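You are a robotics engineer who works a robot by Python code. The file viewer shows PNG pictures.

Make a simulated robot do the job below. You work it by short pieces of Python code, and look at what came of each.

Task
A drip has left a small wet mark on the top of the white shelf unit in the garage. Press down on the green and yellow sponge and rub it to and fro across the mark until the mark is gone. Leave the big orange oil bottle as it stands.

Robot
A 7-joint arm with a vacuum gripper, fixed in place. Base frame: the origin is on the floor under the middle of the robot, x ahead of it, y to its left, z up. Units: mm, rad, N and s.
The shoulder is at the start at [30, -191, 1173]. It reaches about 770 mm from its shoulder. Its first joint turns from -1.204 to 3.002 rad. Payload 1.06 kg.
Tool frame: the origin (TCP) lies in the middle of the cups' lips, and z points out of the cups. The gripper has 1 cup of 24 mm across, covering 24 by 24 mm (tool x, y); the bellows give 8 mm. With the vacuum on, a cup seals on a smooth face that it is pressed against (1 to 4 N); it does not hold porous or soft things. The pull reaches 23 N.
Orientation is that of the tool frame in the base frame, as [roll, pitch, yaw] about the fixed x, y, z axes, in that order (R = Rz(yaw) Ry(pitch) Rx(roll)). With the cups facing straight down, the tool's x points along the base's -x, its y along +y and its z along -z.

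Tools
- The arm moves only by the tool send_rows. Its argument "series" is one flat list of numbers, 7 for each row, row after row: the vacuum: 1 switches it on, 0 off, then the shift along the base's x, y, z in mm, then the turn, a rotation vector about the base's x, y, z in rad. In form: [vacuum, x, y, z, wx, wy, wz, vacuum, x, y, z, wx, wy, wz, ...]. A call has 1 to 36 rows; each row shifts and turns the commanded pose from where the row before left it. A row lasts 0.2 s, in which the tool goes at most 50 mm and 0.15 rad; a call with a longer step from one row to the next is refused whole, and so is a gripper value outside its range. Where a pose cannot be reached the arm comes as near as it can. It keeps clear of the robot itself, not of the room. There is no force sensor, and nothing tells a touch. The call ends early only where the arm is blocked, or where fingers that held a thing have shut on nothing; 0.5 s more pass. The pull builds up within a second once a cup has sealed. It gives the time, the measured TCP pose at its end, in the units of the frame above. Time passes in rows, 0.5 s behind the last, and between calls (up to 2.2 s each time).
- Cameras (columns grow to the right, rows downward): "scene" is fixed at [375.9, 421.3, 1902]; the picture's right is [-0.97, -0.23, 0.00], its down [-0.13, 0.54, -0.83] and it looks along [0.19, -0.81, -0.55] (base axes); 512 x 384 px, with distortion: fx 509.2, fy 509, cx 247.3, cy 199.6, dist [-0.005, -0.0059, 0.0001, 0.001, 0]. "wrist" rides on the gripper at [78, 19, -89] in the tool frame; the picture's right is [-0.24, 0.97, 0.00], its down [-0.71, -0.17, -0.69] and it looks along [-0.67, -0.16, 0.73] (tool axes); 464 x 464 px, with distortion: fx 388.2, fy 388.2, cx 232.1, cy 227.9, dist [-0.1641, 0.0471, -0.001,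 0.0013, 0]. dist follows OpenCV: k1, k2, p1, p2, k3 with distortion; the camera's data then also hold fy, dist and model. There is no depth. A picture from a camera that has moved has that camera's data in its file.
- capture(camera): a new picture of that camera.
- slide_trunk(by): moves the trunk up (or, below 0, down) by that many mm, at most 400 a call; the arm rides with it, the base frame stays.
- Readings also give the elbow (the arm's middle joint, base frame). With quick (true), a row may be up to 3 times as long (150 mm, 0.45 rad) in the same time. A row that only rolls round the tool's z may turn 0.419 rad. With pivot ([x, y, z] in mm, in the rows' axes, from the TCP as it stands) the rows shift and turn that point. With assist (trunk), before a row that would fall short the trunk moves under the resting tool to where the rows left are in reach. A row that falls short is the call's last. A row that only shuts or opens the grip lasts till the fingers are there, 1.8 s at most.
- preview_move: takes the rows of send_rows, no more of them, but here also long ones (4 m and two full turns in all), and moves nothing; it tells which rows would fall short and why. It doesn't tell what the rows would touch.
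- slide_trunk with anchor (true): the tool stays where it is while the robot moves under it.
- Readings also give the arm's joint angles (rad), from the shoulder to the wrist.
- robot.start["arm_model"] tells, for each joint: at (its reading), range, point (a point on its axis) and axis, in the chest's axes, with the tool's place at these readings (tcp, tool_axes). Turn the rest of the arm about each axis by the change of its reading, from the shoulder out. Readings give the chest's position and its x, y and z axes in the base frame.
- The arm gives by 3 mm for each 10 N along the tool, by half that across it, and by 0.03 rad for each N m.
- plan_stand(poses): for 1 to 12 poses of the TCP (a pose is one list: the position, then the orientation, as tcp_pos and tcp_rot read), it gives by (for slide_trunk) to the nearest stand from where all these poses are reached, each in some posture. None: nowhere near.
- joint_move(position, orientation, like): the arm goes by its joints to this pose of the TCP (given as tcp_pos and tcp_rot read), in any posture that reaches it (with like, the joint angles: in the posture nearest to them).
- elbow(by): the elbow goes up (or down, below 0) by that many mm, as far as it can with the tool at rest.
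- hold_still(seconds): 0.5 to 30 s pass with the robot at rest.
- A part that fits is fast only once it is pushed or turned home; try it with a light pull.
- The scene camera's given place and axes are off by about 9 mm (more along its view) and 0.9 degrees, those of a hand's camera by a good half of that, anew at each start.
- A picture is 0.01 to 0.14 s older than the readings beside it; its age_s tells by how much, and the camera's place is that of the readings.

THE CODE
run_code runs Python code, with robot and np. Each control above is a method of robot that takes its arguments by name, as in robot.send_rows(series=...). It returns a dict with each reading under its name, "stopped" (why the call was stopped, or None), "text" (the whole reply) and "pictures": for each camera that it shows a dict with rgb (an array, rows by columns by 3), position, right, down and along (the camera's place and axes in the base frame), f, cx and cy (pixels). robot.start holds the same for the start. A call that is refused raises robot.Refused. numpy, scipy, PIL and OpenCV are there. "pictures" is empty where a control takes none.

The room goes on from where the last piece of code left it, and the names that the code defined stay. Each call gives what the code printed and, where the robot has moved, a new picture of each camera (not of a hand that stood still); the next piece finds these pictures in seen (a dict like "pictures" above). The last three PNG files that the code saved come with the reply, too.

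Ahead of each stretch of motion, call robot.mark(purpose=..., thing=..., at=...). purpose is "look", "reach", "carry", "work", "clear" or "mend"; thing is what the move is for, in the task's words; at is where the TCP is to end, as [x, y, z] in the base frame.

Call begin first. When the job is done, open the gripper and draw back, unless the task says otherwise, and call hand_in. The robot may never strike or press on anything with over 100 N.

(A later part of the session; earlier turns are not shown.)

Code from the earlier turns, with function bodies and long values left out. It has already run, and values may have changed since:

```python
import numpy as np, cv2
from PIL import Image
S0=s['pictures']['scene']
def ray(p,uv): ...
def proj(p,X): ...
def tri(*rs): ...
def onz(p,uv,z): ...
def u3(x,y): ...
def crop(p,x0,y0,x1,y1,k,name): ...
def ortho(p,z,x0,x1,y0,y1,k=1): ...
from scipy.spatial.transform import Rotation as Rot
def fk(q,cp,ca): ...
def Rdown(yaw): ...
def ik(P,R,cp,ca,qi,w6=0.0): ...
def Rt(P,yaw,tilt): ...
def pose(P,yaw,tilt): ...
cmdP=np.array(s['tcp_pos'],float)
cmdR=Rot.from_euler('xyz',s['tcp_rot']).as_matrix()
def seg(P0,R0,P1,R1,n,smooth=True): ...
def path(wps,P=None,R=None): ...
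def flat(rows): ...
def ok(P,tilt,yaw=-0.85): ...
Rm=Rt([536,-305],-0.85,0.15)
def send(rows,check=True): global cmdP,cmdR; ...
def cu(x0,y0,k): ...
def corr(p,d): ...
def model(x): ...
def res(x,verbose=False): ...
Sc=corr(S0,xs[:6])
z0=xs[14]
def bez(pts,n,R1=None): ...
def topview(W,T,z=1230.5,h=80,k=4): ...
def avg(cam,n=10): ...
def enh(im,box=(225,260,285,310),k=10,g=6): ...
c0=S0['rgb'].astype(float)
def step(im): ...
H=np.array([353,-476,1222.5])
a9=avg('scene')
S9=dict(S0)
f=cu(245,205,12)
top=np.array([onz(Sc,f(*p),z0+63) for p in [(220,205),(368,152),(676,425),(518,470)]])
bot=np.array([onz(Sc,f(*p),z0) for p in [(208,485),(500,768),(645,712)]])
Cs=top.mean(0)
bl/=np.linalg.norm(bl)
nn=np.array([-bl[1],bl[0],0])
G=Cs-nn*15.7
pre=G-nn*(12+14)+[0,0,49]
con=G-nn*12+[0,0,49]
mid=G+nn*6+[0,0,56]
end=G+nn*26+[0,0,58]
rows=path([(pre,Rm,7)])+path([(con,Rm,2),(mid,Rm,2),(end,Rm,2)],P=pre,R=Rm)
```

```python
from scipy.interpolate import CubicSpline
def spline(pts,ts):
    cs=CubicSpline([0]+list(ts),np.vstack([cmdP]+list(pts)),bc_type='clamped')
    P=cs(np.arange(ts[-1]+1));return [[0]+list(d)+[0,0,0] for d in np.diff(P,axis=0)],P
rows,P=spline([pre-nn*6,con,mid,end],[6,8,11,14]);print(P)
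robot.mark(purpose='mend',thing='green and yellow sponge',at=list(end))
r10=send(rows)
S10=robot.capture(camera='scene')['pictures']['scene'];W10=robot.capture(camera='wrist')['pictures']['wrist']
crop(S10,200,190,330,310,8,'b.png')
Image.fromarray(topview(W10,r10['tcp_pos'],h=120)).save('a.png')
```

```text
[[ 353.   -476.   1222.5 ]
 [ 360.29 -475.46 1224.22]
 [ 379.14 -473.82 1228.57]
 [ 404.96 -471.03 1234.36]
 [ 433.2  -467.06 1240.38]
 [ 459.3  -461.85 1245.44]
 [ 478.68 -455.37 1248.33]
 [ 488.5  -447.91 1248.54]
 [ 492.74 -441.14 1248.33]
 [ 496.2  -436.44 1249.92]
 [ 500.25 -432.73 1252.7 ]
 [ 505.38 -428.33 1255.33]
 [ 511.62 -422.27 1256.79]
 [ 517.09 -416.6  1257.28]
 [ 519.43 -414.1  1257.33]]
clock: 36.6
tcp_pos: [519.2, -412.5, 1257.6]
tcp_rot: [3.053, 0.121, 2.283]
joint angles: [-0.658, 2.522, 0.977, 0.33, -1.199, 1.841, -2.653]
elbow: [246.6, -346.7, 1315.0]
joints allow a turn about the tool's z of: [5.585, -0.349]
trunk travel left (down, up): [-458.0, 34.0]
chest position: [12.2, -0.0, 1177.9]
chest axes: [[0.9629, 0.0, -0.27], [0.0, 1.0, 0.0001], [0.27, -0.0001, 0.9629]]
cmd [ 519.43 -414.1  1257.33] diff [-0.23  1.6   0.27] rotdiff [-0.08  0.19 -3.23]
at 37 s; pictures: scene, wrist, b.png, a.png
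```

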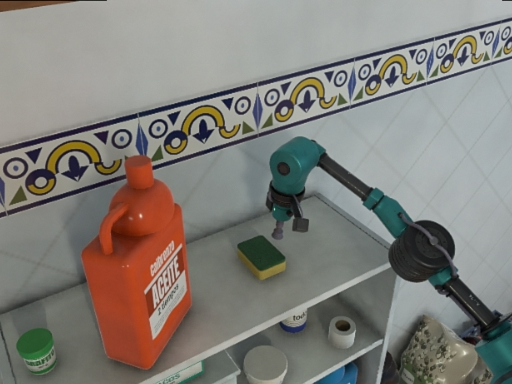

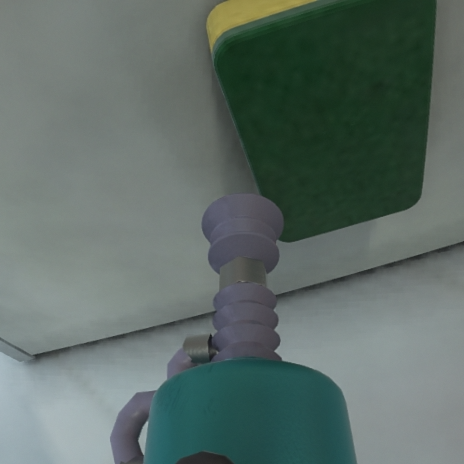

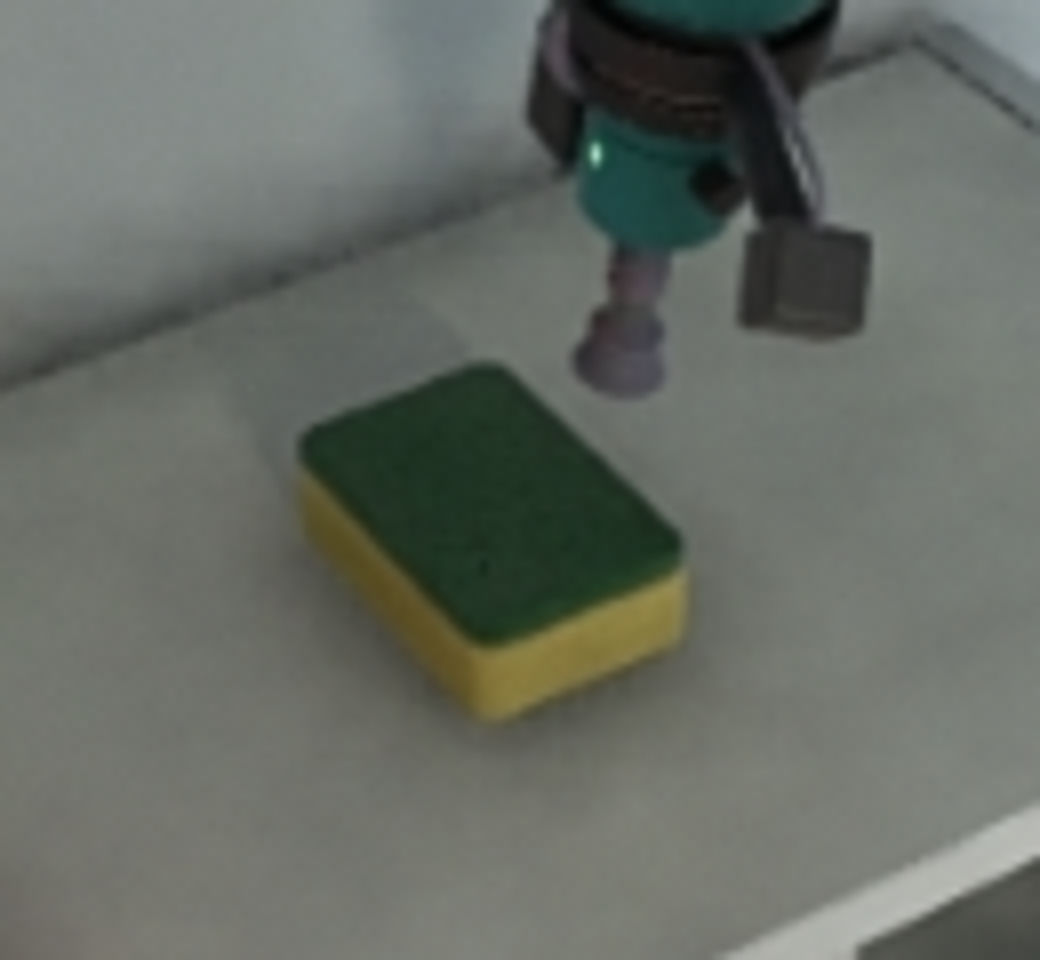

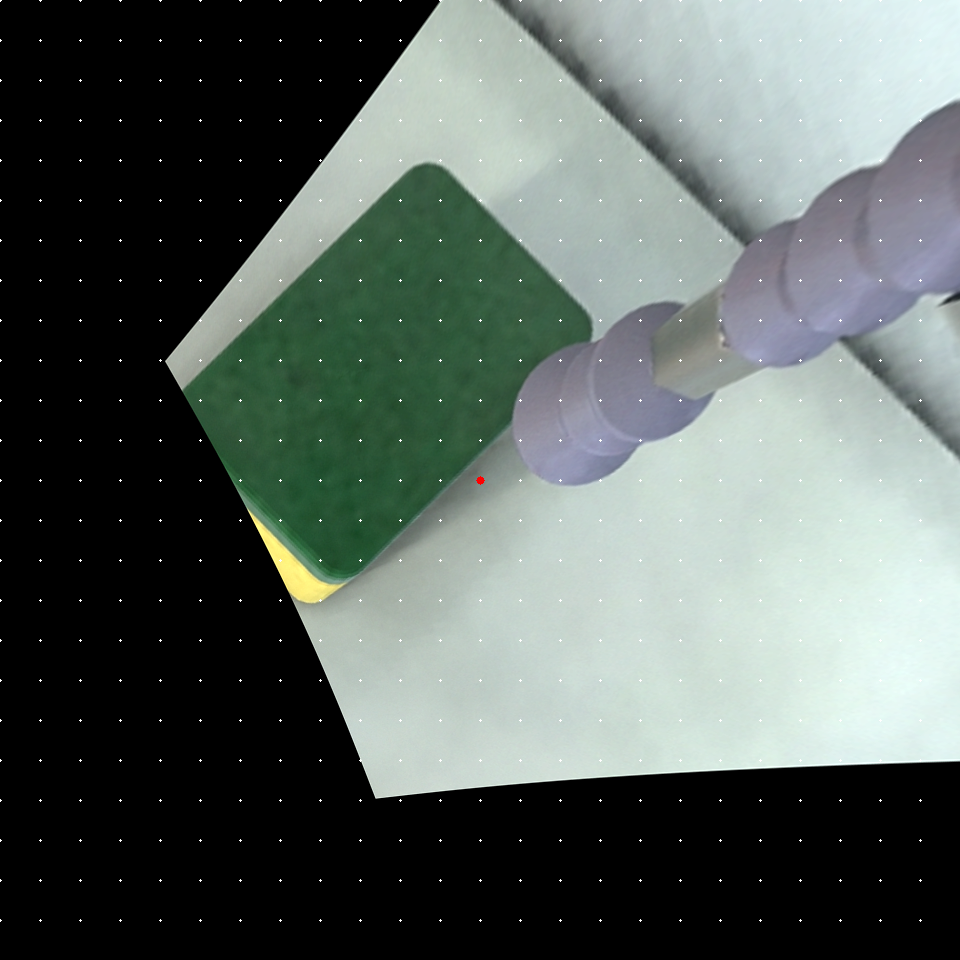

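```python
T=np.array([558,-379,1224.]);Hh=np.array([359,-466,1224.]);dd=(Hh-T)/np.linalg.norm(Hh-T)
R3=Rt([549,-318],-0.85,0.2);R4=Rt([549,-318],-0.85,0.1);R5=Rt([549,-318],-0.85,0.0)
rows=bez([[554,-383,1250],[558,-379,1240],T],7,R3)
rows2=path([(T+40*dd,R4,6)],P=T,R=R3)
rows3=path([(Hh,R5,12)],P=T+40*dd,R=R4)
t=robot.preview_move(series=flat(rows+rows2+rows3))['text'];print(t)
if t.startswith('every'):
    robot.mark(purpose='mend',thing='green and yellow sponge',at=list(T+40*dd))
    r11=send(rows+rows2)
    S11=robot.capture(camera='scene')['pictures']['scene'];W11=robot.capture(camera='wrist')['pictures']['wrist']
    crop(S11,200,190,330,310,8,'b.png')
    Image.fromarray(topview(W11,r11['tcp_pos'])).save('a.png')
```

```text
would fall short: row 2, 3 (row 2: joint 2 at its end (1 is at the shoulder); short by 7.0 mm and 0.0 rad; another posture of the arm reaches the last pose; with assist the robot looks for a place from which the rows are in reach)
at 37 s; pictures: scene, wrist
```

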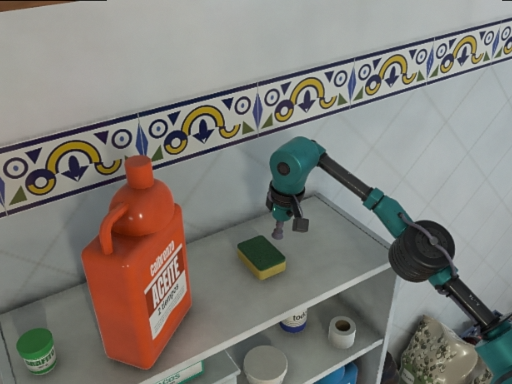

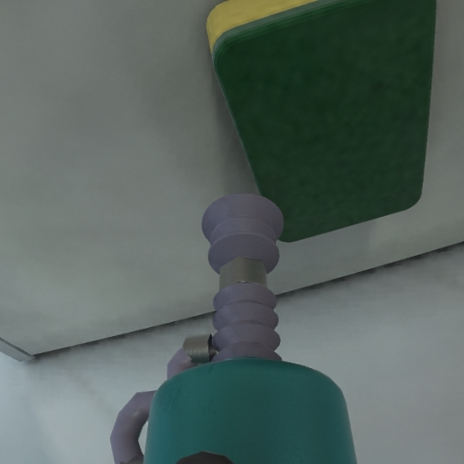

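```python
from scipy.interpolate import PchipInterpolator
def rows_from(Q):
    P=cmdP.copy();R=cmdR.copy();rows=[]
    for q in Q:
        R1=Rt([549,-318],-0.85,q[3]);rows.append([0]+list(q[:3]-P)+list(Rot.from_matrix(R1@R.T).as_rotvec()));P=q[:3];R=R1
    return rows
T=np.array([557,-378,1224.]);dd=(Hh-T)/np.linalg.norm(Hh-T)
for tl in (0.22,0.24,0.26):
    keys=np.array([np.r_[cmdP,0.15],[540,-392,1243,tl-0.01],[555,-378,1236,tl],np.r_[T,0.2],np.r_[T+40*dd,0.08],np.r_[T+40*dd,0.08]])
    Q=PchipInterpolator([0,3,5,8,14,15],keys)(np.arange(1,15));rows=rows_from(Q)
    rows3=path([(Hh,R5,12)],P=T+40*dd,R=Rt([549,-318],-0.85,0.08))
    t=robot.preview_move(series=flat(rows+rows3))['text'];print(tl,t)
    if t.startswith('every'):
        robot.mark(purpose='mend',thing='green and yellow sponge',at=list(T+40*dd))
        r11=send(rows)
        S11=robot.capture(camera='scene')['pictures']['scene'];W11=robot.capture(camera='wrist')['pictures']['wrist']
        crop(S11,200,190,330,310,8,'b.png')
        Image.fromarray(topview(W11,r11['tcp_pos'])).save('a.png')
        break
```

```text
0.22 every row is in reach
clock: 39.7
tcp_pos: [521.6, -392.5, 1225.3]
tcp_rot: [3.096, 0.068, 2.291]
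joint angles: [-0.679, 2.492, 0.951, 0.478, -1.161, 1.819, -2.548]
elbow: [244.3, -353.1, 1306.3]
joints allow a turn about the tool's z of: [5.585, -0.349]
trunk travel left (down, up): [-458.0, 34.0]
chest position: [12.2, 0.3, 1177.9]
chest axes: [[0.9629, 0.0, -0.27], [0.0, 1.0, -0.0002], [0.27, 0.0002, 0.9629]]
cmd [ 520.45 -394.25 1224.  ] diff [1.15 1.75 1.3 ] rotdiff [-2.15 -1.36  0.89]
at 40 s; pictures: scene, wrist, b.png, a.png
```

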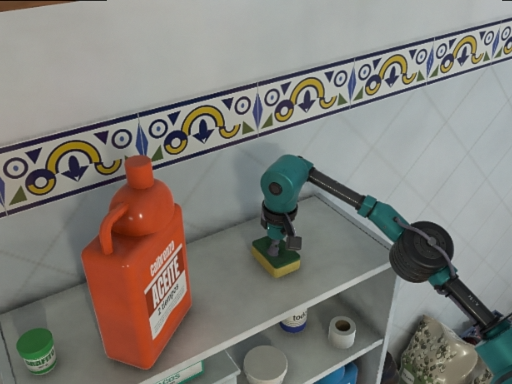

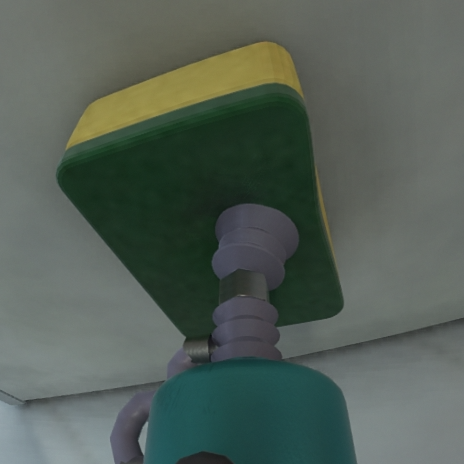

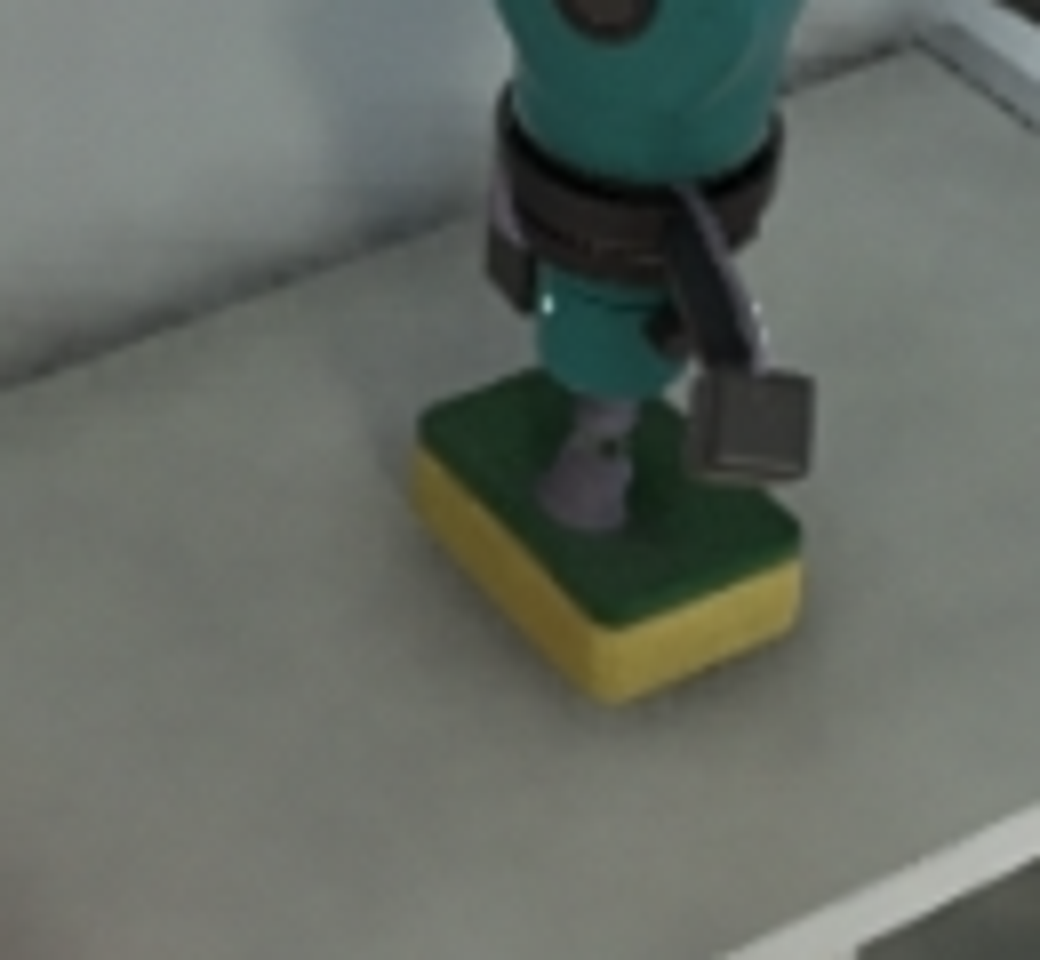

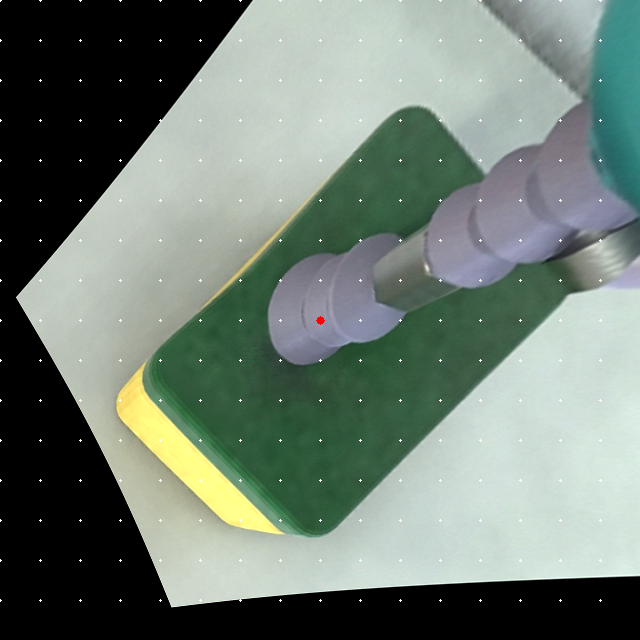

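```python
Hh=np.array([357,-463,1224.])
robot.mark(purpose='carry',thing='green and yellow sponge',at=list(Hh))
r12=send(path([(Hh,Rt([549,-318],-0.85,0.04),14)]))
S12=robot.capture(camera='scene')['pictures']['scene'];W12=robot.capture(camera='wrist')['pictures']['wrist']
crop(S12,320,170,420,290,8,'b.png')
Image.fromarray(topview(W12,r12['tcp_pos'])).save('a.png')
```

```text
clock: 42.7
tcp_pos: [356.7, -462.0, 1225.5]
tcp_rot: [3.12, 0.032, 2.292]
joint angles: [-0.012, 1.995, 0.574, 1.21, -1.267, 1.904, -2.419]
elbow: [90.5, -460.0, 1297.5]
joints allow a turn about the tool's z of: [5.76, -0.524]
trunk travel left (down, up): [-458.0, 34.0]
chest position: [11.1, 0.6, 1177.6]
chest axes: [[0.963, -0.0001, -0.2694], [0.0, 1.0, -0.0002], [0.2694, 0.0002, 0.963]]
cmd [ 357. -463. 1224.] diff [-0.3  1.   1.5] rotdiff [-0.34  1.53  0.74]
at 43 s; pictures: scene, wrist, b.png, a.png
```

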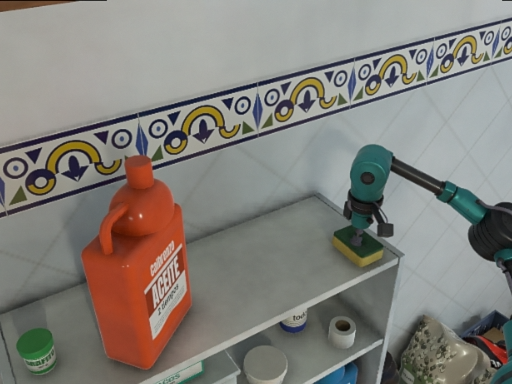

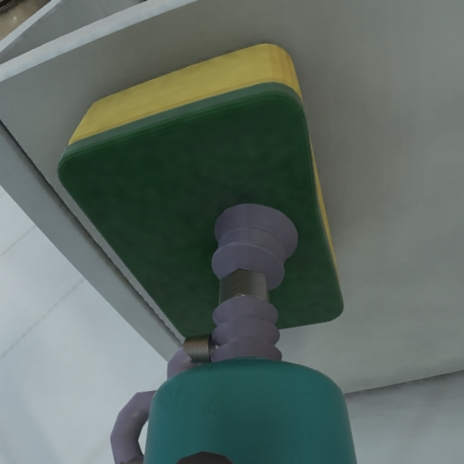

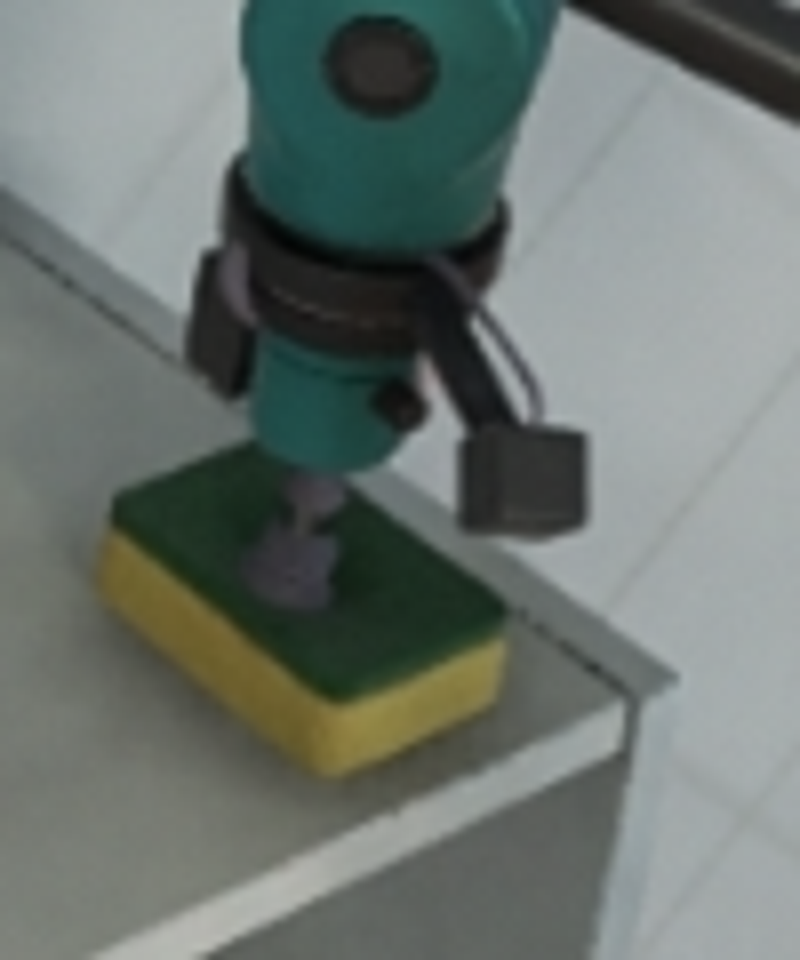

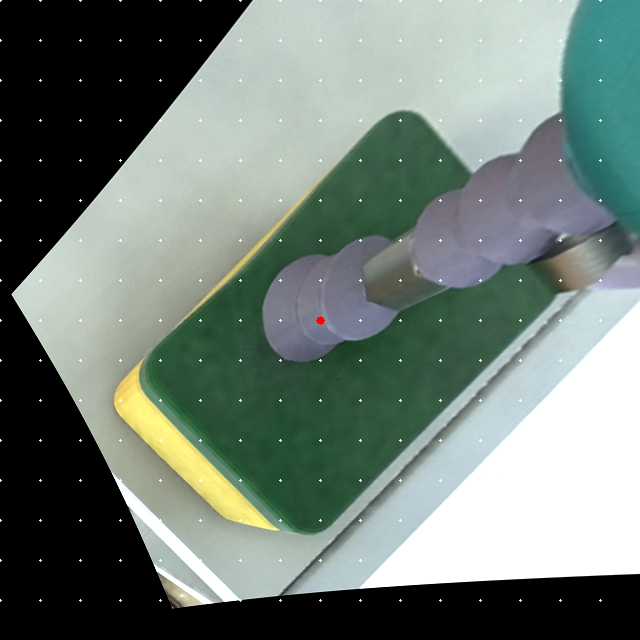

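```python
Fin=[295,-395,1340]
keys=np.array([np.r_[cmdP,0.04],[359,-462,1233,0.045],[355,-458,1262,0.08],np.r_[Fin,0.2],np.r_[Fin,0.2]])
rows=rows_from(PchipInterpolator([0,2,4,9,10],keys)(np.arange(1,10)))
robot.mark(purpose='clear',thing='green and yellow sponge',at=Fin)
r13=send(rows)
aF=avg('scene')
Image.fromarray(np.hstack([S0['rgb'],aF.astype(np.uint8)])).resize((2048,768),Image.LANCZOS).save('a.png')
Image.fromarray(np.vstack([enh(c0,(200,230,310,320),6),enh(aF,(200,230,310,320),6)])).save('b.png')
Image.fromarray(np.clip(np.abs(aF-c0)*4,0,255).astype(np.uint8)).resize((1024,768)).save('c.png')
```

```text
clock: 45.0
tcp_pos: [296.0, -396.1, 1338.9]
tcp_rot: [3.029, 0.164, 2.283]
joint angles: [0.463, 2.278, 0.213, 1.36, -0.941, 1.864, -2.337]
elbow: [19.5, -419.1, 1375.0]
joints allow a turn about the tool's z of: [5.411, -0.698]
trunk travel left (down, up): [-458.0, 34.0]
chest position: [10.9, 0.3, 1177.9]
chest axes: [[0.9633, 0.0, -0.2685], [0.0, 1.0, 0.0], [0.2685, 0.0, 0.9633]]
cmd [ 295. -395. 1340.] diff [ 1.  -1.1 -1.1] rotdiff [-2.54  2.04  0.37]
at 45 s; pictures: scene, wrist, b.png, c.png
```

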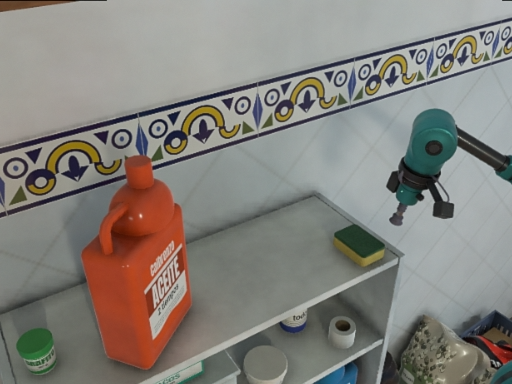

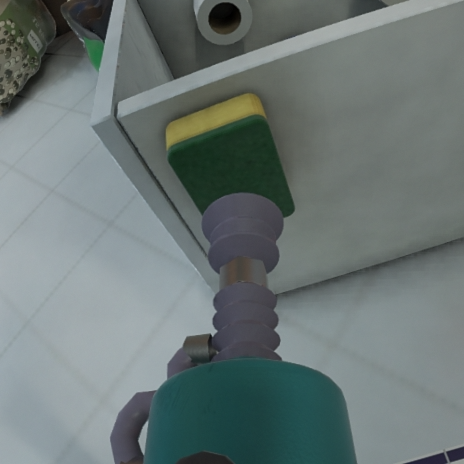

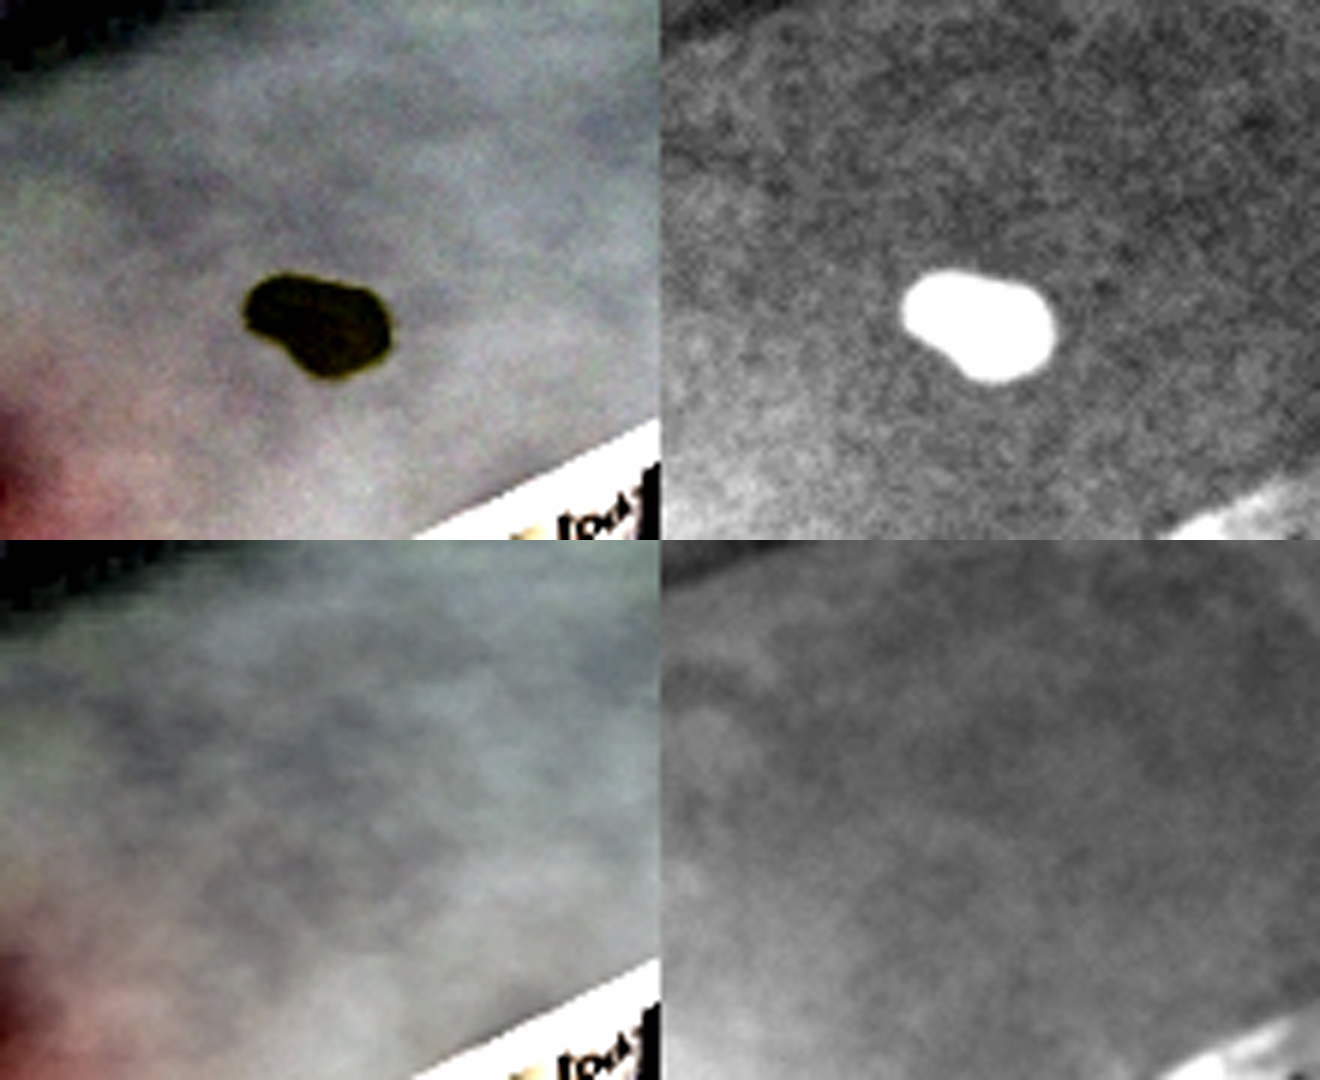

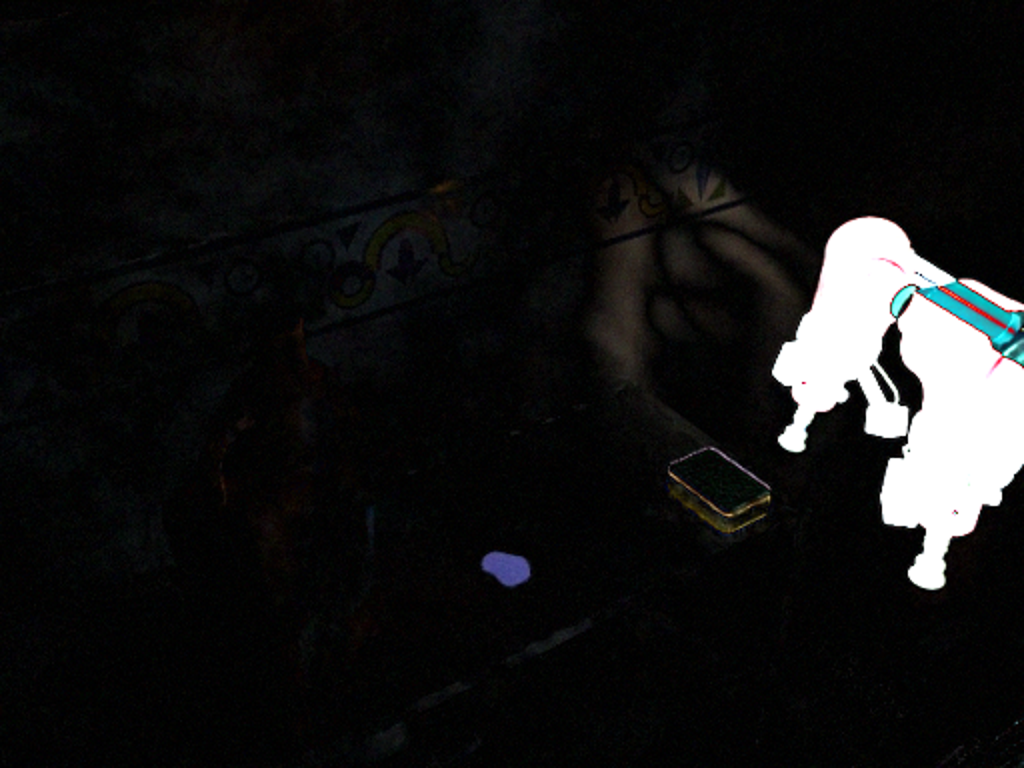

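Request:
hand_in()

```text
Handed in.
```

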